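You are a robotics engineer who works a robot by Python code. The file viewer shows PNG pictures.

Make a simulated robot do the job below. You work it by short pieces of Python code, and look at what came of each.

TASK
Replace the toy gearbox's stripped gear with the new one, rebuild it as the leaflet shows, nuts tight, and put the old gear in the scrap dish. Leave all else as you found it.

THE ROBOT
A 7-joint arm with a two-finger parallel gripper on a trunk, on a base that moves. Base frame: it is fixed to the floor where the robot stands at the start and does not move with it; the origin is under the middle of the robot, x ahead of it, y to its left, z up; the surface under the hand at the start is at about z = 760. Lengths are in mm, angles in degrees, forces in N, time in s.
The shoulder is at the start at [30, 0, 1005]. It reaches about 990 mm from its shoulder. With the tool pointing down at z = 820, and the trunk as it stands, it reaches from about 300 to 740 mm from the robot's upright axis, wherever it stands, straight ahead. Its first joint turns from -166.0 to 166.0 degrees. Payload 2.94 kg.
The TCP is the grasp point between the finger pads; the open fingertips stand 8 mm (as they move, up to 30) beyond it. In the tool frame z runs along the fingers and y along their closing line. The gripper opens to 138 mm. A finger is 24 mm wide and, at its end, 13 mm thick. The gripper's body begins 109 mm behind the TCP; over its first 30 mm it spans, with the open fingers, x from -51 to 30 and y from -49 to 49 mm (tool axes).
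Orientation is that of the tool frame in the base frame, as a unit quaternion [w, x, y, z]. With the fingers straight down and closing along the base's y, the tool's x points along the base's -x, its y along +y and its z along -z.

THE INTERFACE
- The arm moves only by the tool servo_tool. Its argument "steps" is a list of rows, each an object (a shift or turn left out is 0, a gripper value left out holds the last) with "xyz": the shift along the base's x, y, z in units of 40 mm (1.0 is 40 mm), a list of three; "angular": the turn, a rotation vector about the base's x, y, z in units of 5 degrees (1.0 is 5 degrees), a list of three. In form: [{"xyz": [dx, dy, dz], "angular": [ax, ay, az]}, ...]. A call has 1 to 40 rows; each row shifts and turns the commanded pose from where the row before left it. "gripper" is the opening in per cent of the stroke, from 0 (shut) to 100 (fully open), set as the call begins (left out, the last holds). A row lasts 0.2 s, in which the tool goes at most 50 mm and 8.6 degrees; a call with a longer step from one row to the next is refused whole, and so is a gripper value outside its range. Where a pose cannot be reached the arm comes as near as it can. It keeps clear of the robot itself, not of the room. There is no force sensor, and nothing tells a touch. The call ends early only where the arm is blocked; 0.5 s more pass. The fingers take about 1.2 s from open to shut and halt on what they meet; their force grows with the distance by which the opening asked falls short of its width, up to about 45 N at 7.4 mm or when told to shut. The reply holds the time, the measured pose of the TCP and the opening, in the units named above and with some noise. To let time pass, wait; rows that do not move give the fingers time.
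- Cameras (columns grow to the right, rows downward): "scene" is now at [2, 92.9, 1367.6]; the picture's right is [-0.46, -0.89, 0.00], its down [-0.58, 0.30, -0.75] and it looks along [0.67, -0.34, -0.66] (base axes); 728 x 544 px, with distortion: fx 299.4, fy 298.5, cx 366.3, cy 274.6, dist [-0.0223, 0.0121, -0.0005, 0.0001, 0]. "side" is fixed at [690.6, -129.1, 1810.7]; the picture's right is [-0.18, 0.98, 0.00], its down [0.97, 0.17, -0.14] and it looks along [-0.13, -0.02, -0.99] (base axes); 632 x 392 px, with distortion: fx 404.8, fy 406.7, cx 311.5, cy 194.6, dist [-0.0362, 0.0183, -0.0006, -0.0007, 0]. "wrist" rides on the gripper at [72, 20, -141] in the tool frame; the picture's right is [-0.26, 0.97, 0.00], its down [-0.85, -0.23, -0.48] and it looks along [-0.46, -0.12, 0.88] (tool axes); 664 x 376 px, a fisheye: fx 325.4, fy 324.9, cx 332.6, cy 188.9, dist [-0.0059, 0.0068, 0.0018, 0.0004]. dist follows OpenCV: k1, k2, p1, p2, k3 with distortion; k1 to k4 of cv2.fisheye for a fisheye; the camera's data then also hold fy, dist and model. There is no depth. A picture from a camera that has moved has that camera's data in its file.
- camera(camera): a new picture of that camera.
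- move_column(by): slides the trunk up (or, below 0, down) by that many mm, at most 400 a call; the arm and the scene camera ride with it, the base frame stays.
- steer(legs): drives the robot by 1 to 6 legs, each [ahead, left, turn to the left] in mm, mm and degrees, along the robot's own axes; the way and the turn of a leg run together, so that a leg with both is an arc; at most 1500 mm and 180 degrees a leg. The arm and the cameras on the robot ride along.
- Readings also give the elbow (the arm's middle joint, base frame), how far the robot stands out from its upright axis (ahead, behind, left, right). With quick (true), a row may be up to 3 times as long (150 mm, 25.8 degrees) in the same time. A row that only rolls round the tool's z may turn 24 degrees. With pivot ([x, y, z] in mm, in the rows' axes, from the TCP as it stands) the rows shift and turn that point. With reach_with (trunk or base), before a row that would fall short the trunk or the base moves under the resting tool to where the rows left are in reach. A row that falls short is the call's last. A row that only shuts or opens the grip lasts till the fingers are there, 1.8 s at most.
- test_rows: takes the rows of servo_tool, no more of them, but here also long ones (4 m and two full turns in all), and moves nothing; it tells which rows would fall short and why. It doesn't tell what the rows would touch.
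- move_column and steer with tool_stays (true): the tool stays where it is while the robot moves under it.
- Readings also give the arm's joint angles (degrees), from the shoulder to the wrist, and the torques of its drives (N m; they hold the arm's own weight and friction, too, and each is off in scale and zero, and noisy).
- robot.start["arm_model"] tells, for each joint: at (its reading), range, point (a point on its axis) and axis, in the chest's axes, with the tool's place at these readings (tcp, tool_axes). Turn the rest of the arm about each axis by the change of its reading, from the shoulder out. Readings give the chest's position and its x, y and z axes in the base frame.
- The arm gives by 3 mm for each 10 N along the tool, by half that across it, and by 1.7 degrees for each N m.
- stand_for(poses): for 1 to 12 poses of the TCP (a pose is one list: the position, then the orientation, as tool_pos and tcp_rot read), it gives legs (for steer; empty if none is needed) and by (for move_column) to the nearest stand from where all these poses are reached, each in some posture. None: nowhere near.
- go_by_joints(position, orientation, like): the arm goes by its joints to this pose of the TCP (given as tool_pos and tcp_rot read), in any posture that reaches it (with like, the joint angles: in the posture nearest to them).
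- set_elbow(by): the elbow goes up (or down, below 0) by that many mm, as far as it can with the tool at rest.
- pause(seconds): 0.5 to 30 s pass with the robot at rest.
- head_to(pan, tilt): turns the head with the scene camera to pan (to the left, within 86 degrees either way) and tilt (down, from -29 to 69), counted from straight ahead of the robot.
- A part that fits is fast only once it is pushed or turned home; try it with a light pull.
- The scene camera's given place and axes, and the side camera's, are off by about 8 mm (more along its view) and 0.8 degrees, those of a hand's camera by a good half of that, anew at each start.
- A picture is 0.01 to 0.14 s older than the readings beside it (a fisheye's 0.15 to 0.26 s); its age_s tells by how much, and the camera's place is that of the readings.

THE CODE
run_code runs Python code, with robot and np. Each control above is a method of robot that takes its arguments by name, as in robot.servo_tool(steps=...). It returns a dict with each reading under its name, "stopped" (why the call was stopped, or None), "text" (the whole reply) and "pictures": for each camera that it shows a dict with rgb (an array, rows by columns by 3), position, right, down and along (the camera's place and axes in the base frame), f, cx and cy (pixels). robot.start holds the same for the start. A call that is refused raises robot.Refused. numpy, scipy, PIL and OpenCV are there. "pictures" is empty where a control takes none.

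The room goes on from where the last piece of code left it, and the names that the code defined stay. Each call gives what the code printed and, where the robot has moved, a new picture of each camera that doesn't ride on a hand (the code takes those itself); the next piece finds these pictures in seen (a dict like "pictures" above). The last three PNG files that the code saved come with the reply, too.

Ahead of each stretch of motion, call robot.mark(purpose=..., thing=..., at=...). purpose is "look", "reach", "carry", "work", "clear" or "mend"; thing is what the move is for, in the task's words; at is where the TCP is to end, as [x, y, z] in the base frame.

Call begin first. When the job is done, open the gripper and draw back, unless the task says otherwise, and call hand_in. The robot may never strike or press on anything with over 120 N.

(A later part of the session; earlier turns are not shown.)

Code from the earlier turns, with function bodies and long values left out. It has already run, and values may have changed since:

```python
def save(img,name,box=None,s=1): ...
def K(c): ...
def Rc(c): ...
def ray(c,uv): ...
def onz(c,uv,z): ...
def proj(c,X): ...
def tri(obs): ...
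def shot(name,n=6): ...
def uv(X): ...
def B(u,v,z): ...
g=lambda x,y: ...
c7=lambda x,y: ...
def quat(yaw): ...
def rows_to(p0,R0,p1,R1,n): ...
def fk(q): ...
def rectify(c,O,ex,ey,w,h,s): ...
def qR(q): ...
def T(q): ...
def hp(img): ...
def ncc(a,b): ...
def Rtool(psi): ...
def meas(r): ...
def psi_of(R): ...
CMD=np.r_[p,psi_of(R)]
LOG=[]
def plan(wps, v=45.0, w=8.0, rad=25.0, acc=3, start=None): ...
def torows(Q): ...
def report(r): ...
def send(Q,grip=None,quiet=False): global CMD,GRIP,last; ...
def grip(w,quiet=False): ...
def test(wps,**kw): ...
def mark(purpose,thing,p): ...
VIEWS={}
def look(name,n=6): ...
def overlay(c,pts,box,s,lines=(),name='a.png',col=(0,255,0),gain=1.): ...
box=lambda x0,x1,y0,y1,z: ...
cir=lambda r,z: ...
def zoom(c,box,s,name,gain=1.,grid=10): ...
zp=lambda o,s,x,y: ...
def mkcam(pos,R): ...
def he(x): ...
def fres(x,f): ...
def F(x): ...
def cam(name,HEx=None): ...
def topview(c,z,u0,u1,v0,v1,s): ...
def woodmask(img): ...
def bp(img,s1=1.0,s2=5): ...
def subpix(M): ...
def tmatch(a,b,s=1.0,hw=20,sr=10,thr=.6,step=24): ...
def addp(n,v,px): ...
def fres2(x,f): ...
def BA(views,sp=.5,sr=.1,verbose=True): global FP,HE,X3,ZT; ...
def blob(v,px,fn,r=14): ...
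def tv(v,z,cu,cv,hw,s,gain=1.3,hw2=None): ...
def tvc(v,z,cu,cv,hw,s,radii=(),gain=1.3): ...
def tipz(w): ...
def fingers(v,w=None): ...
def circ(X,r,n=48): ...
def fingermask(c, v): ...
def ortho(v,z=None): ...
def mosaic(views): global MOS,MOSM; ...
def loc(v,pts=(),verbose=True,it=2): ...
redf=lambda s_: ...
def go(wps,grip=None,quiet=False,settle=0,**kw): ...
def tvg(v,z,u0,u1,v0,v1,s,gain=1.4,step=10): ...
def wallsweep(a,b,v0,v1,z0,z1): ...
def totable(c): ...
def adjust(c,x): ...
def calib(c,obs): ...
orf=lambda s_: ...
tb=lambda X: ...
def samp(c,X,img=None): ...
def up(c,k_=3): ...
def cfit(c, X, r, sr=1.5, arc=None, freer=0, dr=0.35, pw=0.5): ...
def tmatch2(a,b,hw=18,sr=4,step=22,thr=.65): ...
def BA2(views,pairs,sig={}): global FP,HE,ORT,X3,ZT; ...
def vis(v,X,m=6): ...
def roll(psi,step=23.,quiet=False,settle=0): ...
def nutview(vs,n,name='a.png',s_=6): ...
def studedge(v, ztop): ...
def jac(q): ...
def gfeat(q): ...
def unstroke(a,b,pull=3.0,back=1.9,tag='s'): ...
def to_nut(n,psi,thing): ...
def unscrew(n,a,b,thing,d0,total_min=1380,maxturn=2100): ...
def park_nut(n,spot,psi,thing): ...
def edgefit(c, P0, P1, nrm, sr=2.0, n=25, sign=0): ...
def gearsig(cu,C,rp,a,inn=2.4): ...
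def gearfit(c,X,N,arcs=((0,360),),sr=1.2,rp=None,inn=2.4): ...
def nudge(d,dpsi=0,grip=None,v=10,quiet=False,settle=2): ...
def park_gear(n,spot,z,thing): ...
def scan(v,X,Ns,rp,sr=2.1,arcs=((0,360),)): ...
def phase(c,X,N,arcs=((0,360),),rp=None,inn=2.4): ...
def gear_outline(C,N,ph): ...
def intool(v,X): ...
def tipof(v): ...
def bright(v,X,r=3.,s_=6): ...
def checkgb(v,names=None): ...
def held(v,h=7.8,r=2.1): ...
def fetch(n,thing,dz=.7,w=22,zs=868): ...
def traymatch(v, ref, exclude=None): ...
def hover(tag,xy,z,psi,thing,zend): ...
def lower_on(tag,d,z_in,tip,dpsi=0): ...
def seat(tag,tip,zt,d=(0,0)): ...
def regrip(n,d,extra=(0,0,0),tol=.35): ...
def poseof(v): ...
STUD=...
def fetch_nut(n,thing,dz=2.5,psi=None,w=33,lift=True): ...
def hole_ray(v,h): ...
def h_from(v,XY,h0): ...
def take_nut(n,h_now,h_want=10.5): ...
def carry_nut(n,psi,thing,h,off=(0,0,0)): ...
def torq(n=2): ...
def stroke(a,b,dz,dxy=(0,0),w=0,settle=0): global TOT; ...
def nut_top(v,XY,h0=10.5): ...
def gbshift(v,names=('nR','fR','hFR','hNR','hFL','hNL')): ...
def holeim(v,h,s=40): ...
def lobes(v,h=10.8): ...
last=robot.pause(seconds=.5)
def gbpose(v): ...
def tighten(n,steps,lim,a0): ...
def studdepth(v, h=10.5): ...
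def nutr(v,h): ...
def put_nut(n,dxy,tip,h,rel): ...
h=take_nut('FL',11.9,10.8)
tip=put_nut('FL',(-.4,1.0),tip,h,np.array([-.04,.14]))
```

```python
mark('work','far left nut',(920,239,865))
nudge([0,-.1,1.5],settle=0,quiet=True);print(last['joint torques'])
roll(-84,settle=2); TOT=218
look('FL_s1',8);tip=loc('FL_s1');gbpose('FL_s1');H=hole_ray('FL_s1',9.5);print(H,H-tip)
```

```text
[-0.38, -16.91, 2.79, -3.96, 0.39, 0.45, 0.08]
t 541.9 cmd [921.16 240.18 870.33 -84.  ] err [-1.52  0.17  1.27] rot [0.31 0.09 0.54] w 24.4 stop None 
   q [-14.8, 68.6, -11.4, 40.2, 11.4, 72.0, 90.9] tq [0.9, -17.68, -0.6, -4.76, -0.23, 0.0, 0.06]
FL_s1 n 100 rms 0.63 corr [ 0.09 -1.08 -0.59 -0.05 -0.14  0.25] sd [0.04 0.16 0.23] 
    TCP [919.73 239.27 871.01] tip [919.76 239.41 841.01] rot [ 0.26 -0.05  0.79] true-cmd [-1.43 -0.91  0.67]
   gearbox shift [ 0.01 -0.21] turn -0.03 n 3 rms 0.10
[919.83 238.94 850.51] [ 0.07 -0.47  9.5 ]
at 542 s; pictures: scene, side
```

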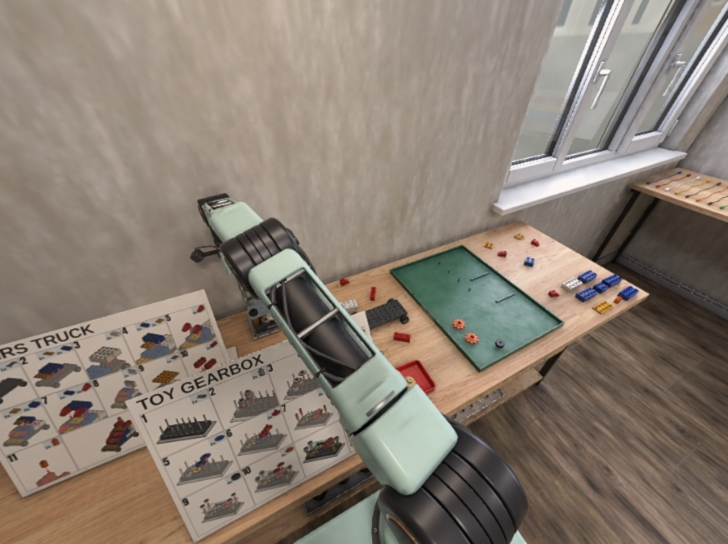

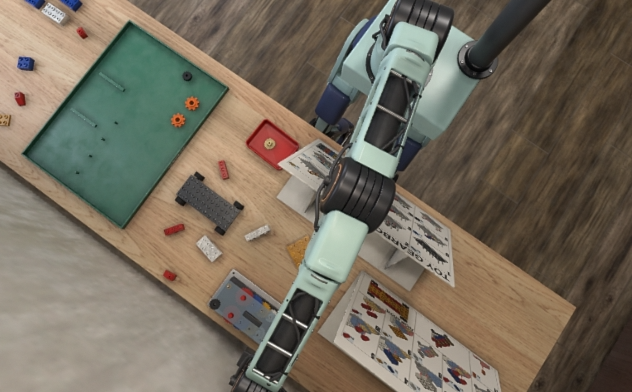

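```python
nudge([0,0,3.6],settle=2)
look('FL_p',8);tip=loc('FL_p');gbpose('FL_p')
```

```text
t 542.6 cmd [921.16 240.18 873.93 -84.  ] err [-1.52  0.17 -2.33] rot [ 0.26 -0.01  0.29] w 24.4 stop None 
   q [-14.8, 68.3, -11.4, 40.6, 11.4, 71.8, 90.9] tq [1.98, -21.7, -1.87, -6.63, -0.66, -0.25, 0.12]
FL_p n 95 rms 0.55 corr [ 0.1  -0.98 -0.53  0.02 -0.07  0.06] sd [0.04 0.16 0.24] 
    TCP [919.74 239.37 871.07] tip [919.78 239.52 841.07] rot [ 0.28 -0.08  0.35] true-cmd [-1.42 -0.81 -2.86]
   gearbox shift [ 0.05 -0.21] turn 0.07 n 4 rms 0.10
at 543 s; pictures: scene, side
```

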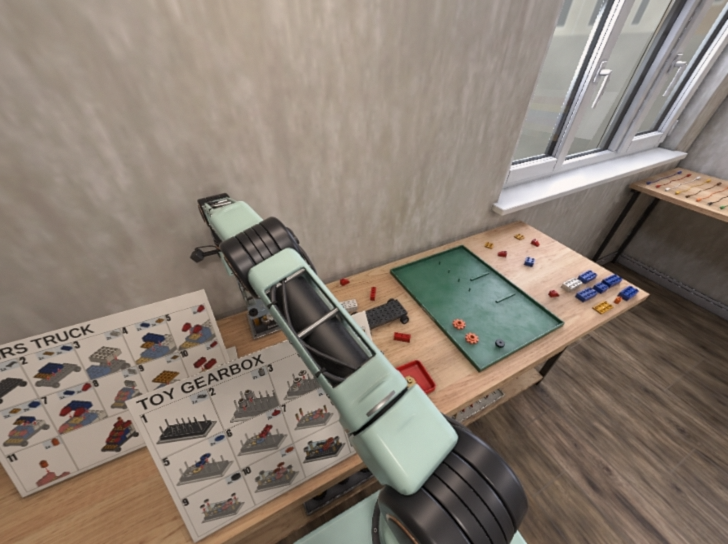

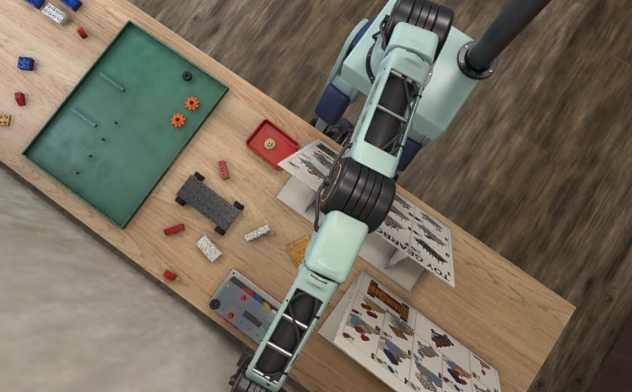

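```python
stroke(134,-84,-3.2)
for i in range(4): stroke(134,-84,-.6,settle=2 if i==3 else 0)
look('FL_s6',8);tip=loc('FL_s6');x=gbpose('FL_s6');H=hole_ray('FL_s6',10.8);print(H,H-tip,studdepth('FL_s6'))
if last['joint torques'][6]<.25:
    nudge([0,0,-.6],grip=32,quiet=True,settle=1); roll(134,quiet=True); grip(18.7,quiet=True);print(last['gripper_width'],last['joint torques'])
    tighten('FL',[140,35,22,18],.40,np.degrees(x[2]))
```

```text
436 w 24.4 24.4 
  free [  0.58 -20.03  -0.02  -0.06   0.12] shut [  0.48 -20.21  -0.12   0.18   0.1 ] end [  1.83 -19.71  -0.59  -0.14   0.06]
654 w 23.9 23.9 
  free [  0.45 -19.62  -0.02  -0.06   0.14] shut [  0.52 -19.76   0.     0.24   0.1 ] end [  0.97 -19.83  -0.37   0.28   0.09]
872 w 24.3 24.3 
  free [  0.53 -19.3   -0.08   0.09   0.06] shut [  0.88 -19.52  -0.19   0.66   0.16] end [  1.95 -20.45  -0.48  -0.56   0.1 ]
1090 w 24.3 24.3 
  free [  0.46 -19.55  -0.1    0.1    0.07] shut [ -0.39 -19.81   0.07  -0.2    0.13] end [  1.56 -20.03  -0.57   0.03   0.09]
1308 w 24.2 24.2 
  free [  0.2  -19.6   -0.01   0.09   0.07] shut [  1.07 -19.75  -0.1    0.33   0.07] end [  1.74 -20.41  -0.6   -0.61  -0.03]
FL_s6 n 94 rms 0.68 corr [-0.25 -1.52  0.69 -0.06 -0.11  0.48] sd [0.05 0.17 0.23] 
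    TCP [919.69 238.2  866.49] tip [919.75 238.31 836.5 ] rot [ 0.2  -0.12  0.51] true-cmd [-1.48 -1.98 -1.84]
   gearbox shift [-0.24 -0.17] turn -0.18 n 3 rms 0.04
[919.72 238.76 847.3 ] [-0.03  0.45 10.8 ] (np.float64(6.98), 70, 45)
24.3 [0.72, -19.53, 2.64, -6.23, 0.02, 0.13, -0.06]
-6.0 24.3 [1.82, -20.18, 0.03, -6.56, -0.26, -0.69, 0.04] read yaw 0.04
   gearbox shift [-0.46  0.19] turn 0.18 n 5 rms 0.06
   lobes (0.8, 0.8) yaw [ 0.22 -0.18  0.47]
-41.0 24.3 [2.81, -19.78, -1.24, -6.25, -0.61, -0.23, 0.3] read yaw 0.17
   gearbox shift [-0.13  0.5 ] turn 0.64 n 4 rms 0.13
   lobes (17.6, 1.8) yaw [ 0.19 -0.2   0.6 ]
-63.0 24.3 [2.06, -19.45, -1.7, -5.86, -0.6, 0.55, 0.3] read yaw 0.19
gbpose: too few
   lobes (21.7, 1.7) yaw [ 0.44 -0.13  0.65]
at 585 s; pictures: scene, side
```

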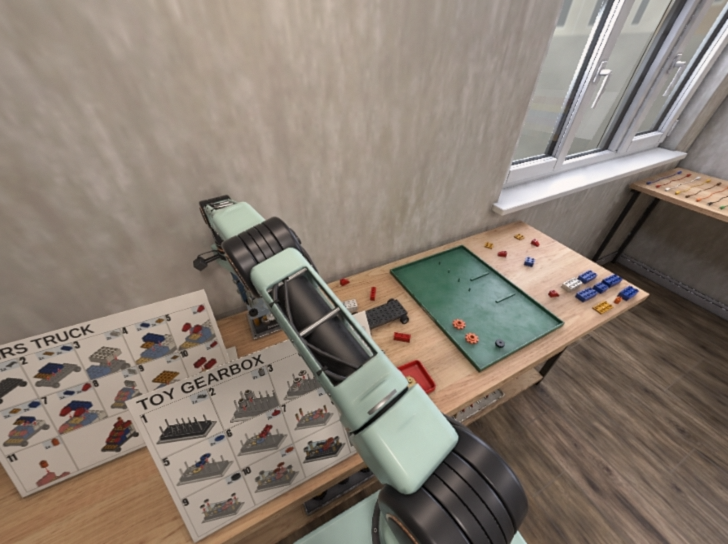

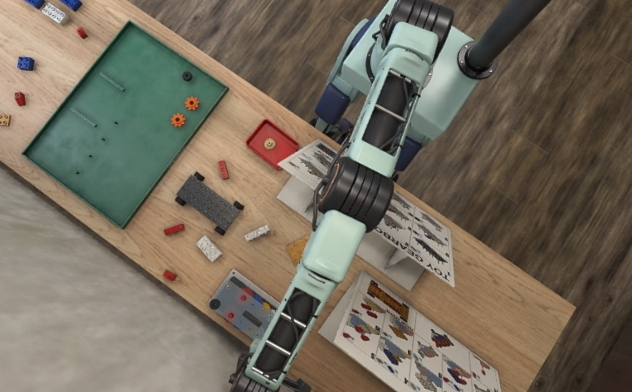

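```python
tighten('FL',[22,18],.39,0)
save(VIEWS['FL_t']['rgb'],'a.png')
```

```text
-85.0 24.3 [1.84, -20.97, -2.4, -5.99, -0.67, 0.1, 0.33] read yaw 0.46
   gearbox shift [-0.3  0.2] turn -0.20 n 3 rms 0.10
   lobes (0.3, 1.1) yaw [ 0.22 -0.06  0.7 ]
-103.0 24.3 [1.0, -21.39, -1.94, -6.41, -0.34, -0.3, 0.38] read yaw 0.46
gbpose: too few
   lobes (9.9, 0.8) yaw [ 0.36 -0.02  0.55]
at 586 s; pictures: scene, side, a.png
```

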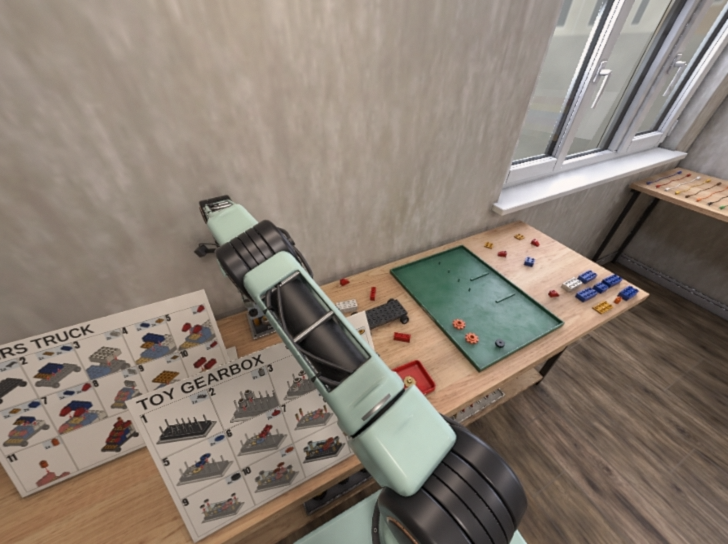

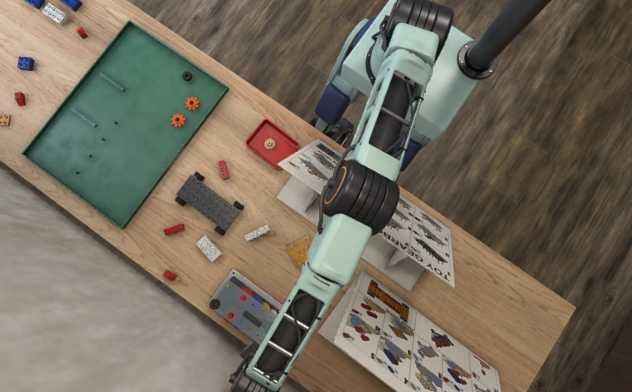

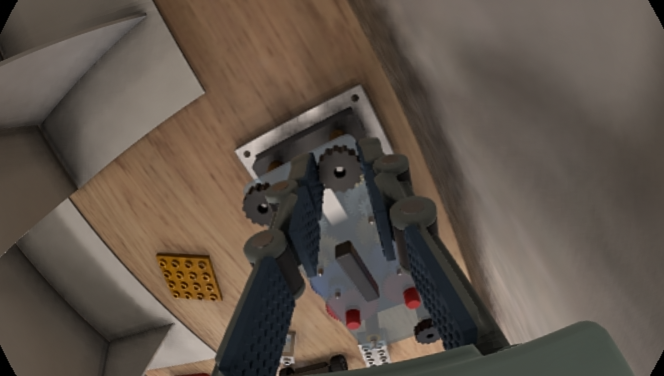

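```python
mark('clear','far left nut',(920,239,890))
grip(33,quiet=True)
fetch_nut('NR','near right nut',dz=5.5,psi=-80)
print('NR_f',nutr('NR_f',10.5),hole_ray('NR_f',10.5)-tipof('NR_f'))
save(zoom(VIEWS['NR_f'],(260,90,420,230),5,None,1.5),'a.png')
```

```text
t 592.3 cmd [ 505.  -362.   800.8  -80. ] err [-2.7  -0.69 -1.9 ] rot [ 0.05 -0.15  0.14] w 33.2 stop None 
   q [54.1, 49.6, -10.2, 93.5, 12.9, 38.0, 9.2] tq [-0.24, -16.26, -0.58, -4.42, -0.03, -0.07, 0.1]
NR_f [11.91  0.05  0.39] [ 0.34  0.93 10.5 ]
at 592 s; pictures: scene, side, a.png
```

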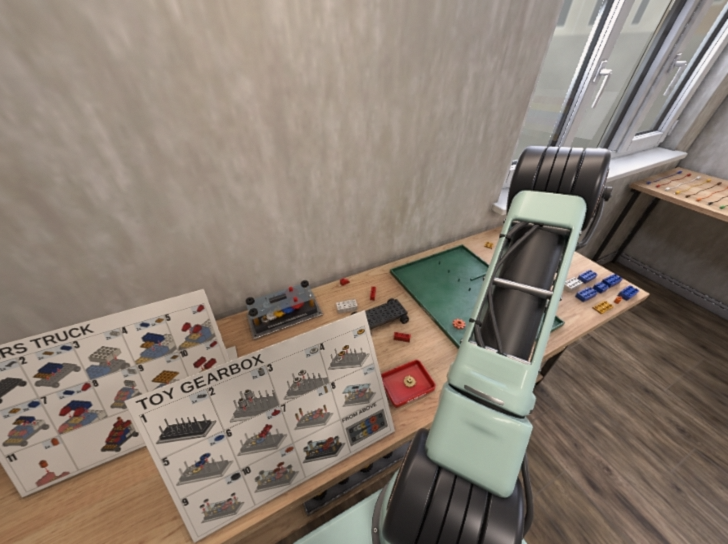

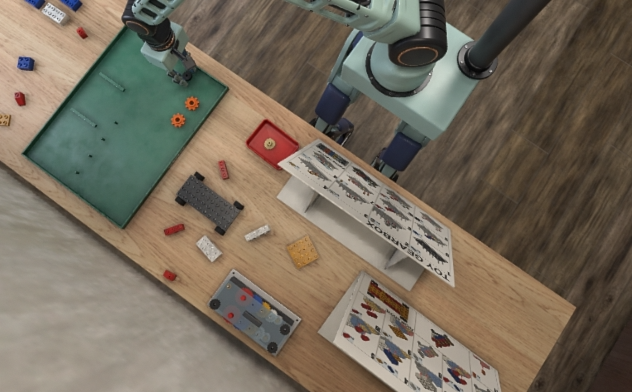

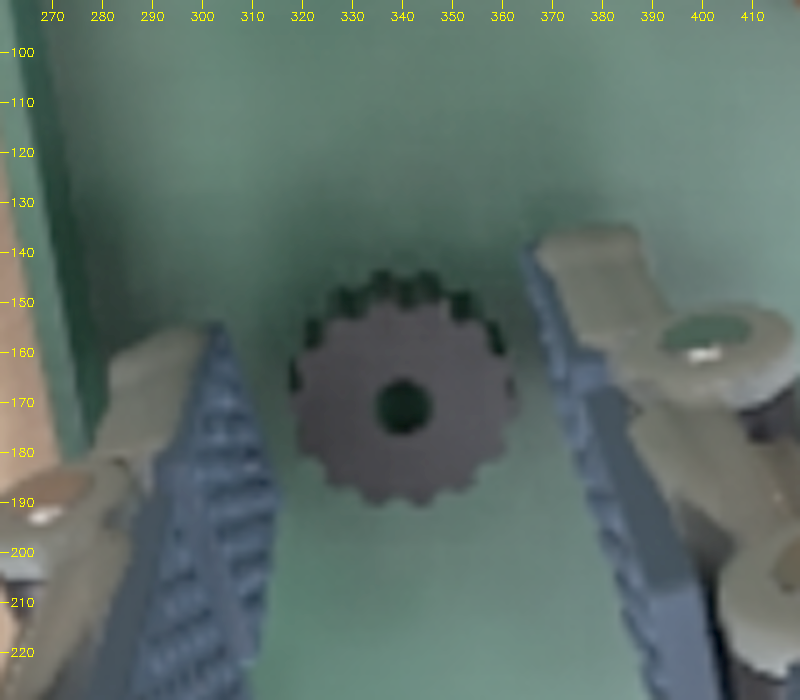

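```python
h=take_nut('NR',9.9,10.6)
if 23<last['gripper_width']<26:
    tip,H=carry_nut('NR',150,'near right nut',h,(-1.5,-1.8,-1.8))
    gbpose('NR_h');gbshift('NR_h')
    save(VIEWS['NR_h']['rgb'],'a.png');save(zoom(VIEWS['NR_h'],(260,90,440,240),5,None,1.5),'b.png')
```

```text
nudge [ 0.34  0.66 -0.7 ]
NR_g2 vs NR_f n 93 inl 92 tip shift [ 0.23  0.28 -1.18] sd [0.04 0.04 0.13]
w 24.4 h 11.08200660082141 off [ 0.04  0.41 11.08]
t 600.6 cmd [870.92  74.3  880.02 150.  ] err [-2.15 -2.   -1.72] rot [ 0.22 -0.24 -0.03] w 24.4 stop None 
   q [24.4, 59.9, 40.3, 68.5, -38.2, 64.2, -132.4] tq [0.38, -17.09, 5.24, -5.07, 0.01, 0.07, 0.02]
NR_h n 37 rms 0.78 corr [-1.42  0.95  0.65  0.05  0.07  0.08] sd [0.09 0.15 0.18] 
    TCP [867.35  73.25 878.95] tip [867.44  73.39 848.95] rot [ 0.27 -0.17  0.04] true-cmd [-3.57 -1.05 -1.07]
   gearbox marks []
hole [867.66  73.22 860.03] rel [ 0.23 -0.17 11.08] need [ 1.76 -0.72]
gbpose: too few
NR_h [('fR', [-0.45, -0.45], 5.05), ('hFR', [-0.22, -0.38], 2.58), ('hNR', [0.24, -0.45], 2.49), ('hFL', [-0.03, -0.04], 2.42)]
at 601 s; pictures: scene, side, a.png, b.png
```

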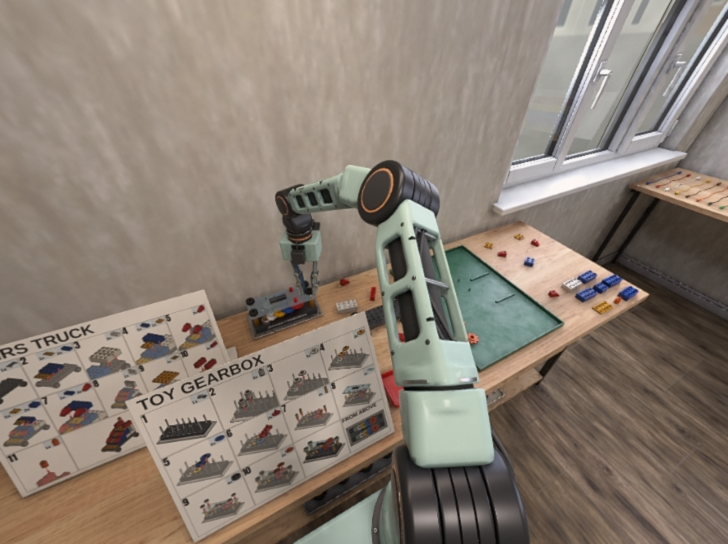

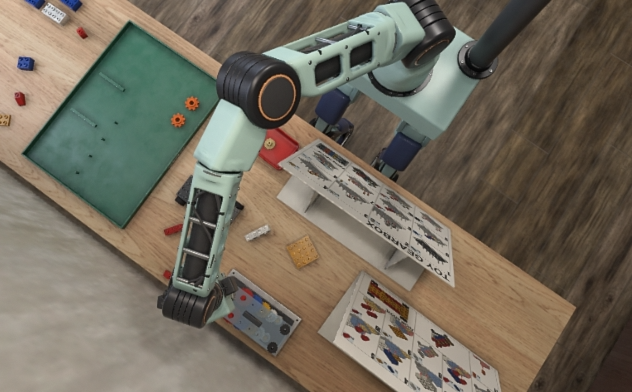

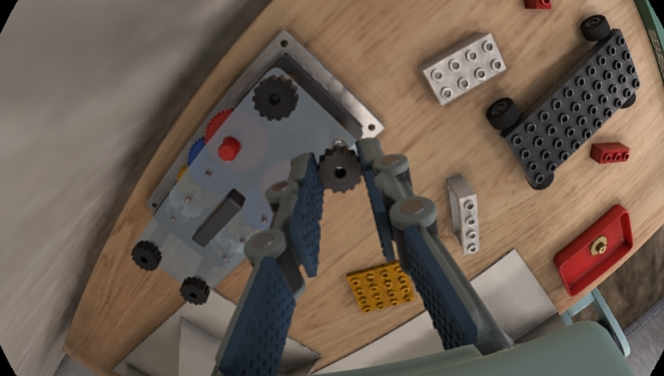

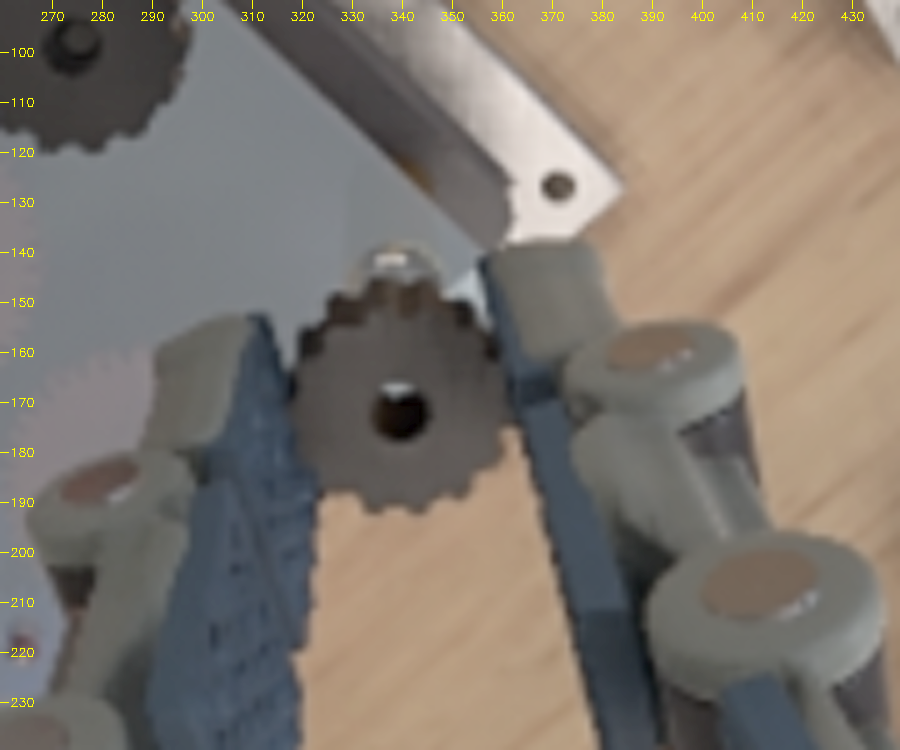

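```python
print(cfit('NR_h',np.array([918.9,72.,846.1]),3.,sr=1.5))
STUD['NR']=np.array([869.3,72.0])
tip=put_nut('NR',(1.4,-1.1),tip,h,np.array([.28,-.28]))
```

```text
(array([918.97,  71.18, 846.1 ]), 3.0)
t 601.7 cmd [872.32  73.2  872.59 150.  ] err [-2.58 -1.55 -2.19] rot [ 0.22 -0.24 -0.03] w 24.4 stop None 
   q [24.3, 60.7, 40.0, 68.1, -38.5, 63.8, -132.5] tq [0.23, -17.91, 5.31, -4.99, -0.04, 0.05, 0.07]
NR_a n 36 rms 0.74 corr [-0.73  0.32  0.69  0.03  0.09  0.06] sd [0.08 0.16 0.19] 
    TCP [869.01  71.97 871.09] tip [869.08  72.1  841.09] rot [ 0.25 -0.14  0.02] true-cmd [-3.31 -1.23 -1.49]
gbpose: too few
left [-0.06  0.18]
t 602.6 cmd [872.27  73.35 869.61 150.  ] err [-2.51 -2.46  0.19] rot [-0.   -0.11  0.07] w 24.4 stop None 
   q [24.0, 61.0, 39.8, 67.9, -38.6, 63.8, -132.3] tq [-1.29, -16.64, 5.86, -4.69, 0.32, -0.72, 0.09]
NR_b n 35 rms 0.69 corr [-0.82  0.88 -0.4   0.11  0.04 -0.09] sd [0.09 0.19 0.23] 
    TCP [868.94  71.77 869.4 ] tip [868.98  71.82 839.4 ] rot [ 0.11 -0.07 -0.02] true-cmd [-3.33 -1.58 -0.21]
gbpose: too few
nut bottom 836.6791842338324 dj2 0.4499999999999993
at 603 s; pictures: scene, side
```

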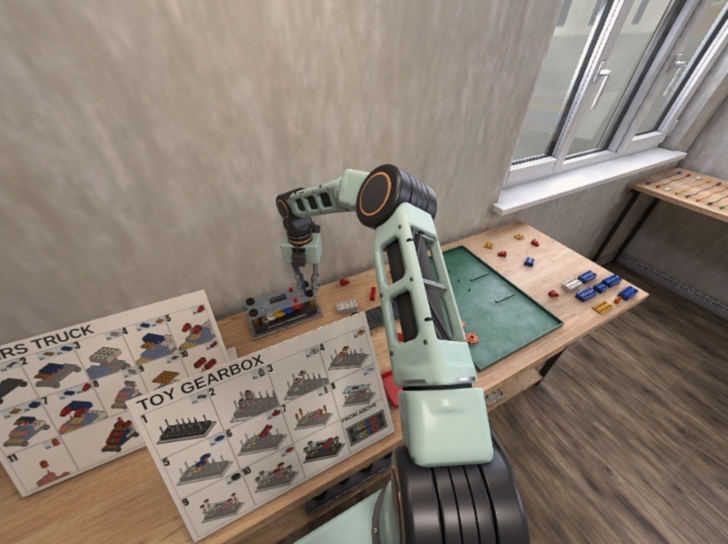

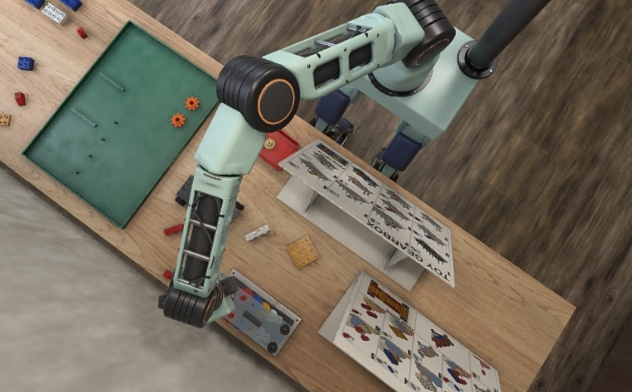

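```python
mark('work','near right nut',(869,72,865))
nudge([-.2,-.45,-.6],settle=0,quiet=True);print(last['joint torques'])
roll(-156,settle=2); TOT=306
look('NR_s1',8);tip=loc('NR_s1');gbpose('NR_s1');H=hole_ray('NR_s1',11.08);print(H,H-tip)
```

```text
[-0.64, -15.98, 4.69, -4.4, 0.15, 0.0, 0.07]
t 606.5 cmd [ 872.07   72.9   869.01 -156.  ] err [-2.42 -1.07  0.39] rot [ 0.05 -0.1   0.1 ] w 24.4 stop None 
   q [-9.0, 56.6, -22.7, 68.0, 21.9, 59.4, 140.7] tq [-0.14, -16.95, -2.23, -4.89, 0.03, -0.09, 0.12]
NR_s1 n 178 rms 0.53 corr [-0.77 -0.21 -0.87 -0.12 -0.01  0.61] sd [0.03 0.05 0.03] 
    TCP [868.89  71.62 868.53] tip [868.94  71.58 838.53] rot [-0.07 -0.11  0.71] true-cmd [-3.18 -1.28 -0.48]
   gearbox shift [-0.38 -0.37] turn 0.07 n 6 rms 0.22
[869.33  71.83 849.61] [ 0.38  0.25 11.08]
at 607 s; pictures: scene, side
```

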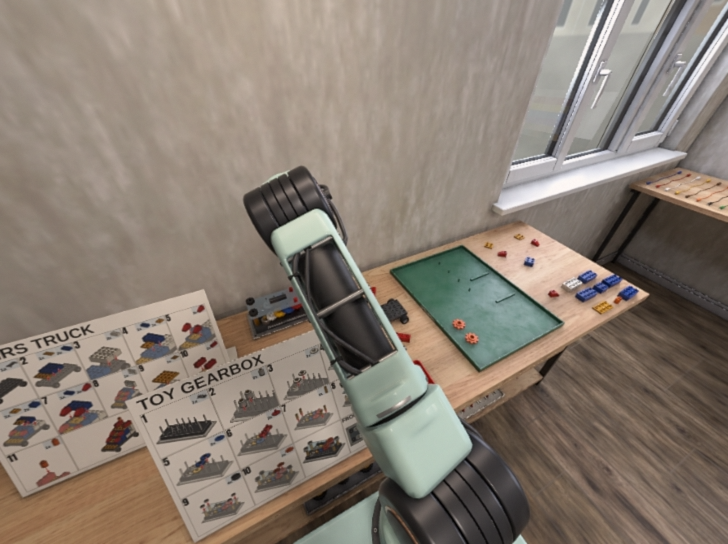

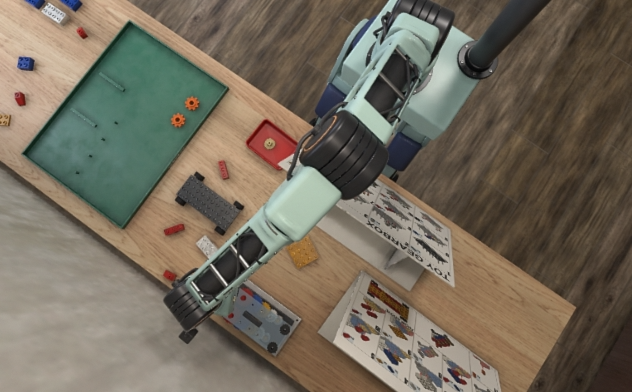

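```python
stroke(150,-156,1.2)
for i in range(2): stroke(150,-156,-.85,settle=2 if i==1 else 0)
look('NR_s4',8);tip=loc('NR_s4');x=gbpose('NR_s4');H=hole_ray('NR_s4',10.8);print(H,H-tip,studdepth('NR_s4'))
if last['joint torques'][6]<.25:
    nudge([0,0,-.85],grip=32,quiet=True,settle=1); roll(150,quiet=True); grip(18.7,quiet=True);print(last['gripper_width'],last['joint torques'])
    tighten('NR',[240,38,26],.42,np.degrees(x[2]))
```

```text
612 w 24.0 24.0 
  free [ -0.72 -17.54  -0.02   0.05   0.12] shut [ -0.03 -18.17  -0.02  -0.31   0.17] end [ -1.52 -19.82   0.55  -0.65   0.02]
918 w 24.6 24.6 
  free [  0.22 -17.75   0.03  -0.09   0.12] shut [  0.32 -17.98  -0.1   -0.06   0.14] end [ -1.53 -19.44   0.56  -0.34   0.09]
1224 w 24.4 24.4 
  free [ -0.15 -17.89  -0.05  -0.07   0.09] shut [ -0.15 -17.82  -0.1   -0.08   0.14] end [ -0.77 -19.55   0.55  -0.31   0.07]
NR_s4 n 178 rms 0.51 corr [-0.2   0.13 -0.1   0.11 -0.02  0.57] sd [0.03 0.04 0.03] 
    TCP [868.63  71.57 865.5 ] tip [868.67  71.44 835.5 ] rot [-0.25 -0.06  0.33] true-cmd [-3.44 -1.32 -3.01]
   gearbox shift [-0.36 -0.46] turn 0.15 n 5 rms 0.18
[869.14  71.79 846.3 ] [ 0.47  0.35 10.8 ] (np.float64(7.1), 103, 51)
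24.2 [-1.37, -17.39, 6.04, -5.06, 0.14, -0.7, 0.14]
-90.00000000000003 24.2 [-0.56, -18.13, -0.33, -6.28, -0.03, -0.11, 0.16] read yaw 0.34
   gearbox shift [-0.17 -0.28] turn 0.13 n 4 rms 0.06
   lobes (5.5, 1.2) yaw [-0.03 -0.15  0.45]
-128.00000000000003 24.2 [-0.53, -19.27, -1.61, -5.95, -0.04, 0.0, 0.15] read yaw 0.32
   gearbox shift [-0.26 -0.35] turn -0.14 n 5 rms 0.18
   lobes (19.4, 1.0) yaw [-0.06  0.1   0.26]
-154.00000000000003 24.2 [0.38, -20.4, -2.58, -7.17, 0.02, -0.25, 0.23] read yaw 0.40
   gearbox shift [-0.33 -0.31] turn 0.30 n 6 rms 0.22
   lobes (19.5, 1.4) yaw [ 0.01 -0.12  0.3 ]
at 642 s; pictures: scene, side
```

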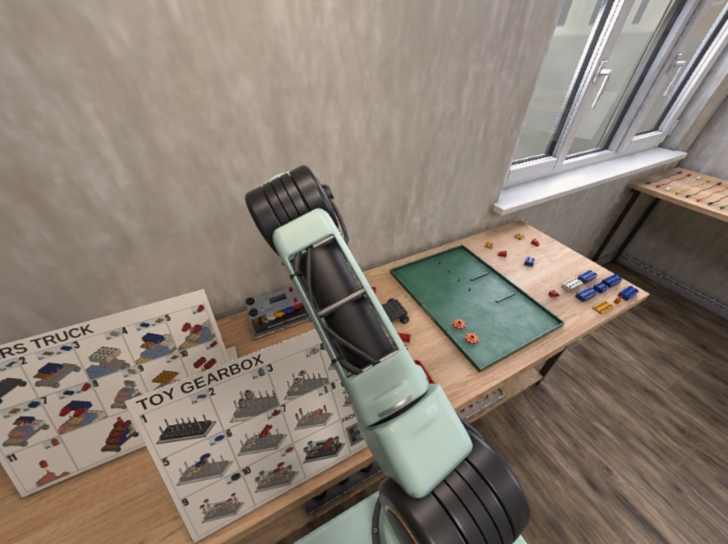

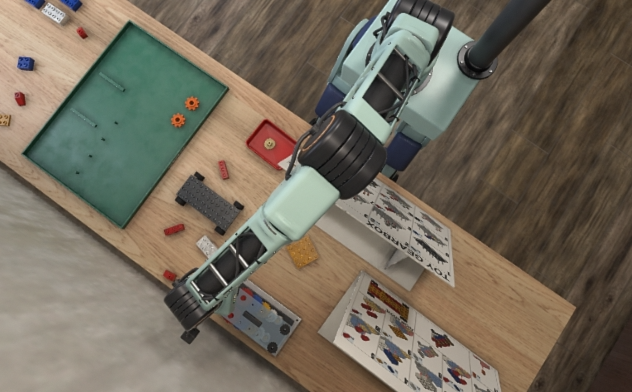

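```python
nudge([0,0,-.5],grip=32,quiet=True,settle=1); roll(-20,quiet=True); grip(18.7,quiet=True);print(last['gripper_width'],last['joint torques'])
def tighten2(n,steps,lim):
    prev=0
    for step in steps:
        roll(CMD[3]-step,quiet=True,settle=2);tq=last['joint torques']
        look(n+'_t',6);loc(n+'_t',verbose=False);print(CMD[3],last['gripper_width'],tq);x=gbpose(n+'_t');print('   lobes',lobes(n+'_t',9.8)[14],'yaw',(VIEWS[n+'_t']['Rf']*Rtool(CMD[3]).inv()).as_rotvec(degrees=True))
        if (tq[6]+prev)/2>lim or (x is not None and np.degrees(x[2])<-.8): break
        prev=tq[6]
tighten2('NR',[55,28,20,18,18],.345)
```

```text
24.3 [-0.35, -17.75, 1.56, -5.14, 0.06, 0.48, 0.06]
-75.0 24.3 [0.01, -17.84, -0.48, -5.84, 0.17, -0.14, 0.51]
   gearbox shift [-0.29 -0.08] turn 0.34 n 3 rms 0.13
   lobes (9.4, 1.5) yaw [ 0.24 -0.02  0.73]
-103.0 24.3 [-0.47, -17.86, -0.11, -6.19, 0.34, -0.23, 0.25]
   gearbox shift [-0.07 -0.47] turn -0.00 n 4 rms 0.18
   lobes (24.6, 1.0) yaw [ 0.08 -0.07  0.56]
at 649 s; pictures: scene, side
```

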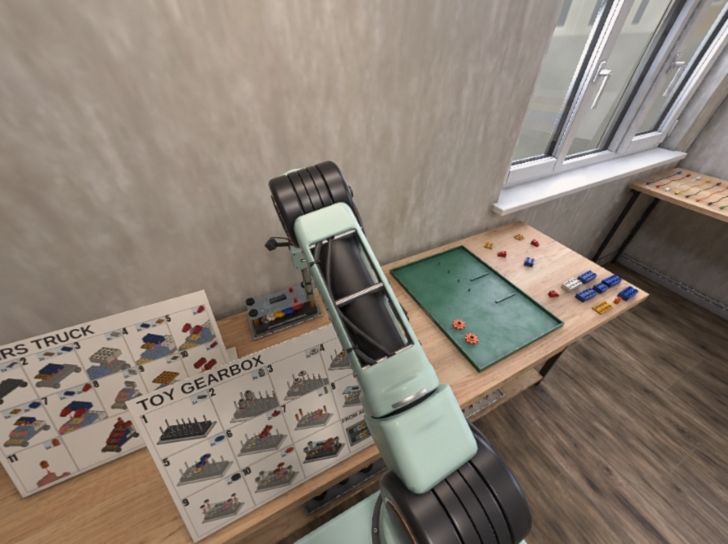

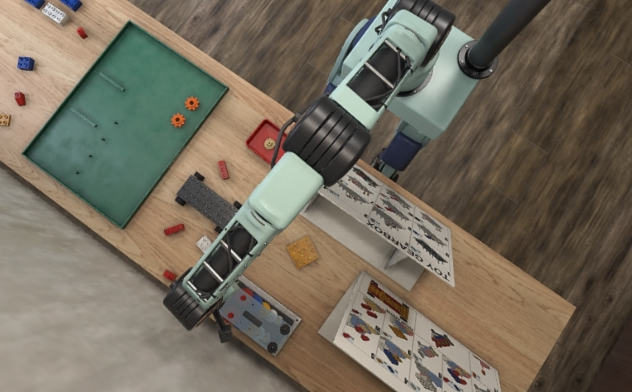

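```python
mark('clear','near right nut',(869,72,890))
grip(31,quiet=True)
fetch_nut('wheelF','far orange wheel',dz=4.5,w=30)
d=traymatch('wheelF_f','wheelF_set')
print([(v,VIEWS[v]['w'],VIEWS[v].get('cmd'),np.round(tipof(v),1)) for v in VIEWS if v[0]=='w'])
print([(np.round(k,1),x['gripper_width'],x['joint torques'][1]) for k,x in LOG[:17]])
save(np.hstack([zoom(VIEWS[v],(280,100,400,210),5,None,1.5) for v in('wheelF_set','wheelF_f')]),'a.png')
save(np.hstack([zoom(VIEWS[v],(260,80,420,230),3.7,None,1.5) for v in('wheelF_g','wheelN_g')]),'b.png')
```

```text
t 653.6 cmd [ 615.  -305.   804.3    0. ] err [-3.71 -0.42 -2.8 ] rot [0.11 0.03 0.18] w 29.9 stop None 
   q [55.4, 51.2, 10.0, 89.1, -11.7, 40.9, -40.0] tq [-0.11, -16.53, 1.54, -4.69, -0.07, -0.07, 0.13]
wheelF_f vs wheelF_set n 107 inl 96 tip shift [-3.93  2.03  1.03] sd [0.04 0.03 0.09]
[('w1', 138.1, array([ 502.7 , -315.95, 1086.7 ,    0.43]), array([ 503.3, -314.2, 1056.8])), ('w2', 51.9, array([ 770.,  -60., 1000.,   10.]), array([770.9, -60.3, 968.8])), ('w3', 51.9, array([838.,  85., 955.,  25.]), array([837.3,  86.5, 923.5])), ('w0', 138.1, None, array([ 440.6, -259.5,  940.8])), ('w4', 51.9, array([869., 115., 897.,  40.]), array([870.3, 116.4, 865.9])), ('w5', 29.3, array([867.61, 114.86, 871.82,  40.  ]), array([868.4, 113.3, 842.5])), ('w6', 25.7, array([867.91, 116.96, 869.82,  40.  ]), array([868.6, 116.3, 840.8])), ('wheelN_g', 20.6, array([867.91, 116.96, 869.82,  40.  ]), array([868.3, 115.5, 840.4])), ('wheelN_up', 20.6, array([867.91, 116.96, 890.82,  40.  ]), array([868. , 115.5, 859.3])), ('w7', 20.6, array([ 555., -305.,  822.,   40.]), array([ 554.7, -306.1,  792. ])), ('w8', 20.6, array([ 555. , -305. ,  798.5,   40. ]), array([ 554.5, -305.5,  770.3])), ('wheelN_rel', 27.4, array([ 555.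 , -305. ,  799.8,   40. ]), array([ 554.8, -305.8,  770.6])), ('w9', 27.4, array([918.3, 117.2, 885. ,   0. ]), array([918.8, 115.5, 854.1])), ('wheelF_g', 20.9, array([918.58, 118.43, 871.06,   0.  ]), array([919.9, 116.8, 840.9])), ('wheelF_up', 20.9, array([918.58, 118.43, 892.06,   0.  ]), array([919.2, 117.5, 863.2])), ('wheelF_set', 20.9, array([ 615. , -305. ,  799.8,    0. ]), array([ 616.1, -306.1,  773.2])), ('wheelF_f', 29.9, array([ 615. , -305. ,  804.3,    0. ]), array([ 612.2, -304. ,  774.2]))]
[(array([ 770.,  -60., 1000.,   10.]), 51.9, -14.81), (array([838.,  85., 955.,  25.]), 51.9, -16.68), (array([869., 115., 897.,  40.]), 51.9, -18.04), (array([867.6, 114.9, 871.8,  40. ]), 29.3, -18.04), (array([867.9, 117. , 869.8,  40. ]), 25.7, -17.54), (array([867.9, 117. , 869.8,  40. ]), 20.6, -17.59), (array([867.9, 117. , 890.8,  40. ]), 20.6, -17.56), (array([ 555., -305.,  822.,   40.]), 20.6, -15.47), (array([ 555. , -305. ,  798.5,   40. ]), 20.6, -12.99), (array([ 555. , -305. ,  799.8,   40. ]), 27.4, -13.87), (array([918.3, 117.2, 885. ,   0. ]), 27.4, -19.51), (array([918.6, 118.4, 871.1,   0. ]), 27.4, -18.98), (array([918.6, 118.4, 871.1,   0. ]), 20.9, -19.24), (array([918.6, 118.4, 892.1,   0. ]), 20.9, -18.9), (array([ 615. , -305. ,  799.8,    0. ]), 20.9, -14.05), (array([ 615. , -305. ,  801.3,    0. ]), 32.4, -15.89), (array([ 869.,   72.,  884., -150.]), 33.0, -18.12)]
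at 654 s; pictures: scene, side, a.png, b.png
```

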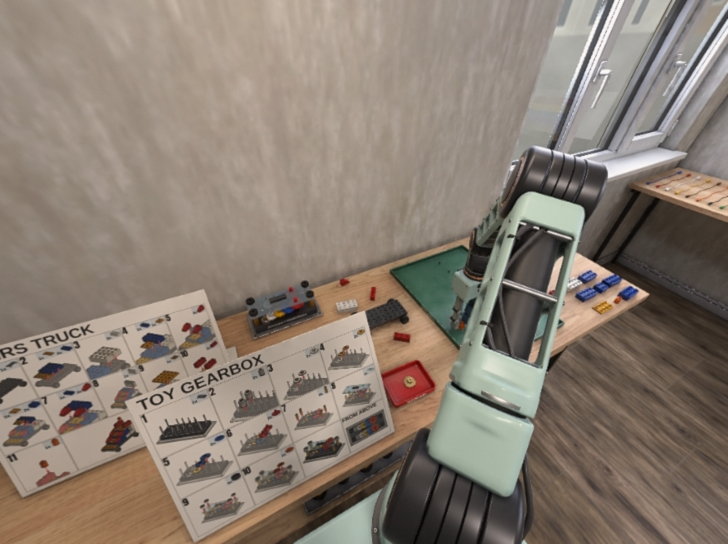

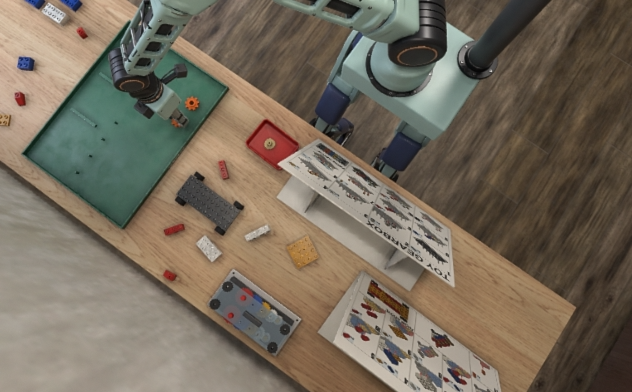

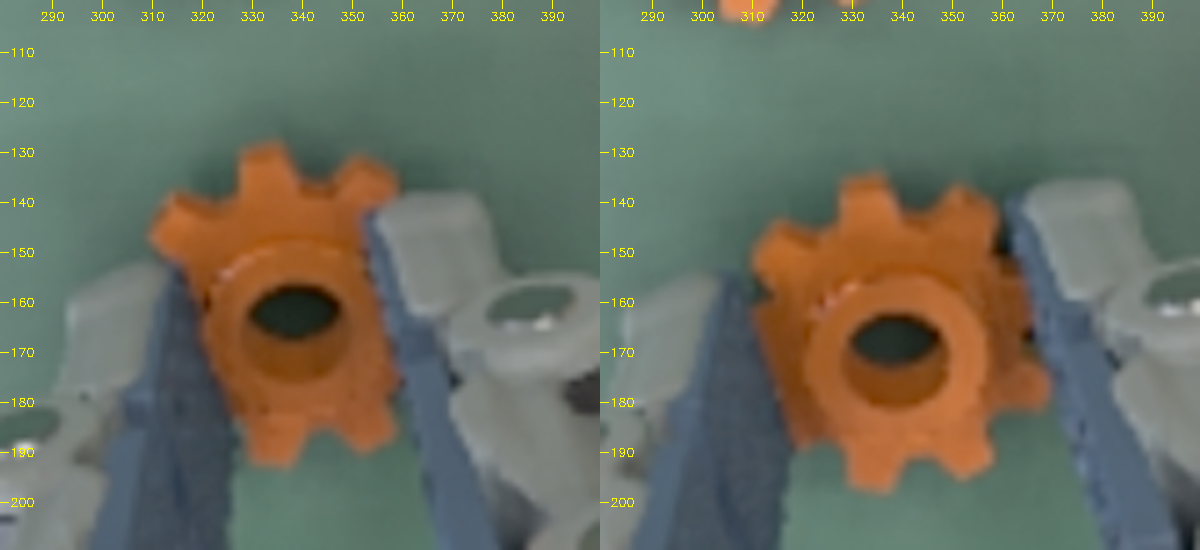

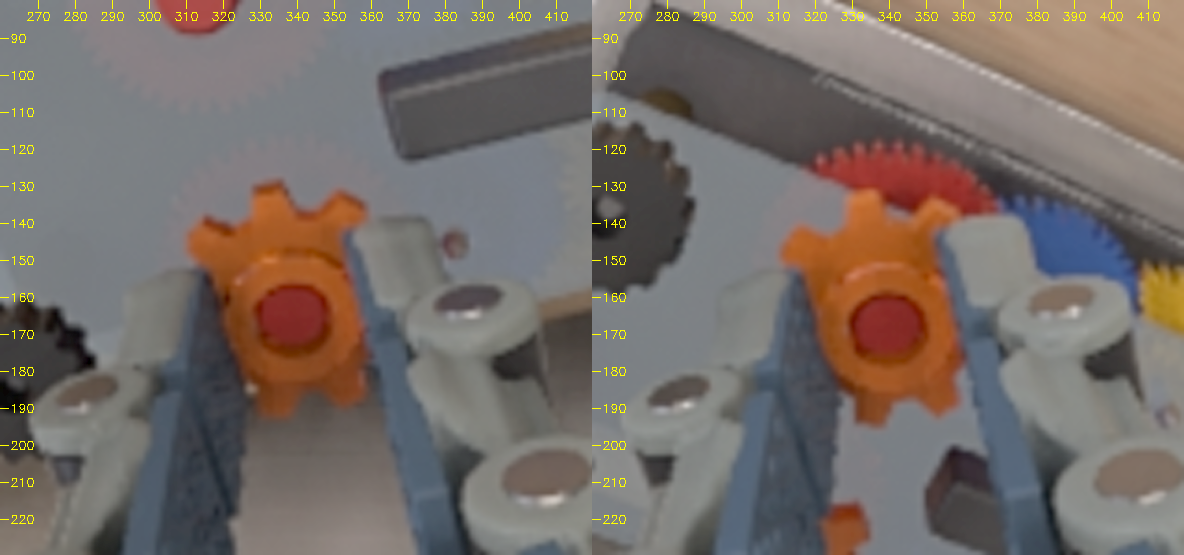

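```python
def bore(v,h,g=(0,0)):
    t=tipof(v);c=cam(v);psi=VIEWS[v]['cmd'][3]
    Y,r=cfit(v,t+[g[0],g[1],h],6.1,sr=1.5,freer=.3,dr=.4);Y2,r2=cfit(v,Y,10.2,sr=.9,freer=.6,dr=.4)
    return np.round(Y-t,2),round(float(r),2),np.round(Y2-t,2)[:2],round(float(r2),2)
for v,h_,g in(('wheelF_g',3.6,(0,0)),('wheelF_up',3.6,(0,0)),('wheelF_set',3.6,(0,0)),('wheelF_f',2.6,(3.9,-1.5)),('wheelN_g',4.1,(0,0)),('wheelN_up',4.1,(0,0)),('w7',4.1,(0,0)),('w8',4.1,(0,0))): print(v,bore(v,h_,g))
save(np.hstack([zoom(VIEWS[v],(300,120,380,205),3.7,None,1.5) for v in('wheelF_g','wheelF_up','wheelF_set','w8')]),'b.png')
```

```text
wheelF_g (array([-0.92, -0.03,  3.6 ]), 6.01, array([-1.2 , -0.15]), 10.47)
wheelF_up (array([-0.99, -0.18,  3.6 ]), 6.02, array([-1.32, -0.28]), 10.45)
wheelF_set (array([-0.74, -0.13,  3.6 ]), 6.02, array([-1.16, -0.05]), 10.56)
wheelF_f (array([ 2.99, -1.04,  2.6 ]), 5.95, array([ 2.48, -0.96]), 10.26)
wheelN_g (array([0.41, 0.33, 4.1 ]), 6.03, array([ 0.14, -0.05]), 10.54)
wheelN_up (array([0.43, 0.41, 4.1 ]), 6.06, array([0.12, 0.21]), 10.56)
w7 (array([0.27, 0.4 , 4.1 ]), 6.14, array([ 0.14, -0.02]), 10.48)
w8 (array([0.54, 0.3 , 4.1 ]), 5.93, array([ 0.21, -0.16]), 10.46)
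at 654 s; pictures: b.png
```

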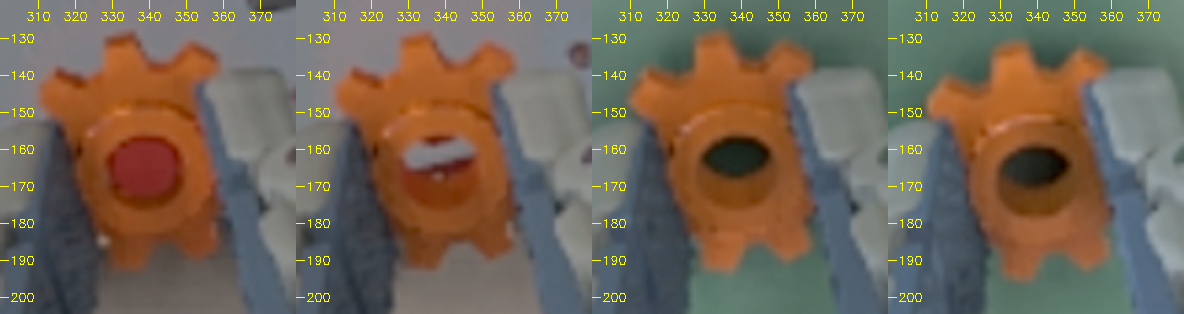

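```python
nudge([3.0,-1.05,-1.2],settle=0,quiet=True);grip(0,quiet=True);look('wheelF_g2',8);dd=traymatch('wheelF_g2','wheelF_set');hw=3.6-dd[2];print(last['gripper_width'],hw,bore('wheelF_g2',hw))
SH={'F':np.array([918.95,116.2]),'N':np.array([869.25,116.5])}
if 19.8<last['gripper_width']<21.8:
    tip=hover('wf0',SH['F']+[2.5,-.6],888,0,'far orange wheel',871)
    gbpose('wf0');gbshift('wf0');b=bore('wf0',hw);print(b,tip+b[0])
    save(VIEWS['wf0']['rgb'],'a.png');save(zoom(VIEWS['wf0'],(260,70,440,220),5,None,1.5),'b.png')
```

```text
wheelF_g2 vs wheelF_set n 119 inl 117 tip shift [-1.12  1.29  0.4 ] sd [0.03 0.03 0.07]
21.0 3.1963366266673803 (array([ 0.56, -0.1 ,  3.2 ]), 5.97, array([-0.07, -0.32]), 10.42)
t 658.8 cmd [921.35 118.1  888.6    0.  ] err [-3.03 -1.31 -2.5 ] rot [0.09 0.14 0.07] w 21.0 stop None 
   q [3.9, 63.2, 11.1, 48.4, -10.4, 69.2, 5.1] tq [0.2, -19.65, 1.77, -5.98, 0.01, 0.06, 0.05]
wf0 n 114 rms 0.37 corr [-0.67 -0.55 -0.5   0.14 -0.09  0.02] sd [0.07 0.06 0.1 ] 
    TCP [917.65 116.23 885.6 ] tip [917.63 116.35 855.6 ] rot [0.23 0.05 0.09] true-cmd [-3.7  -1.87 -3.  ]
   gearbox marks [('pB', [-0.25, 0.07]), ('sNR', [-0.18, -0.26])]
   gearbox shift [ 0.82 -0.43] turn -0.74 n 3 rms 1.17
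wf0 [('nR', [0.33, -0.12], 5.28), ('fR', [3.14, -0.86], 4.28), ('hNR', [0.0, 0.09], 2.52), ('hFL', [0.12, 0.28], 2.58), ('hNL', [-0.06, 0.48], 2.61)]
(array([ 0.4 , -0.12,  3.2 ]), 5.97, array([ 0.2 , -0.23]), 10.55) [918.03 116.23 858.8 ]
at 659 s; pictures: scene, side, a.png, b.png
```

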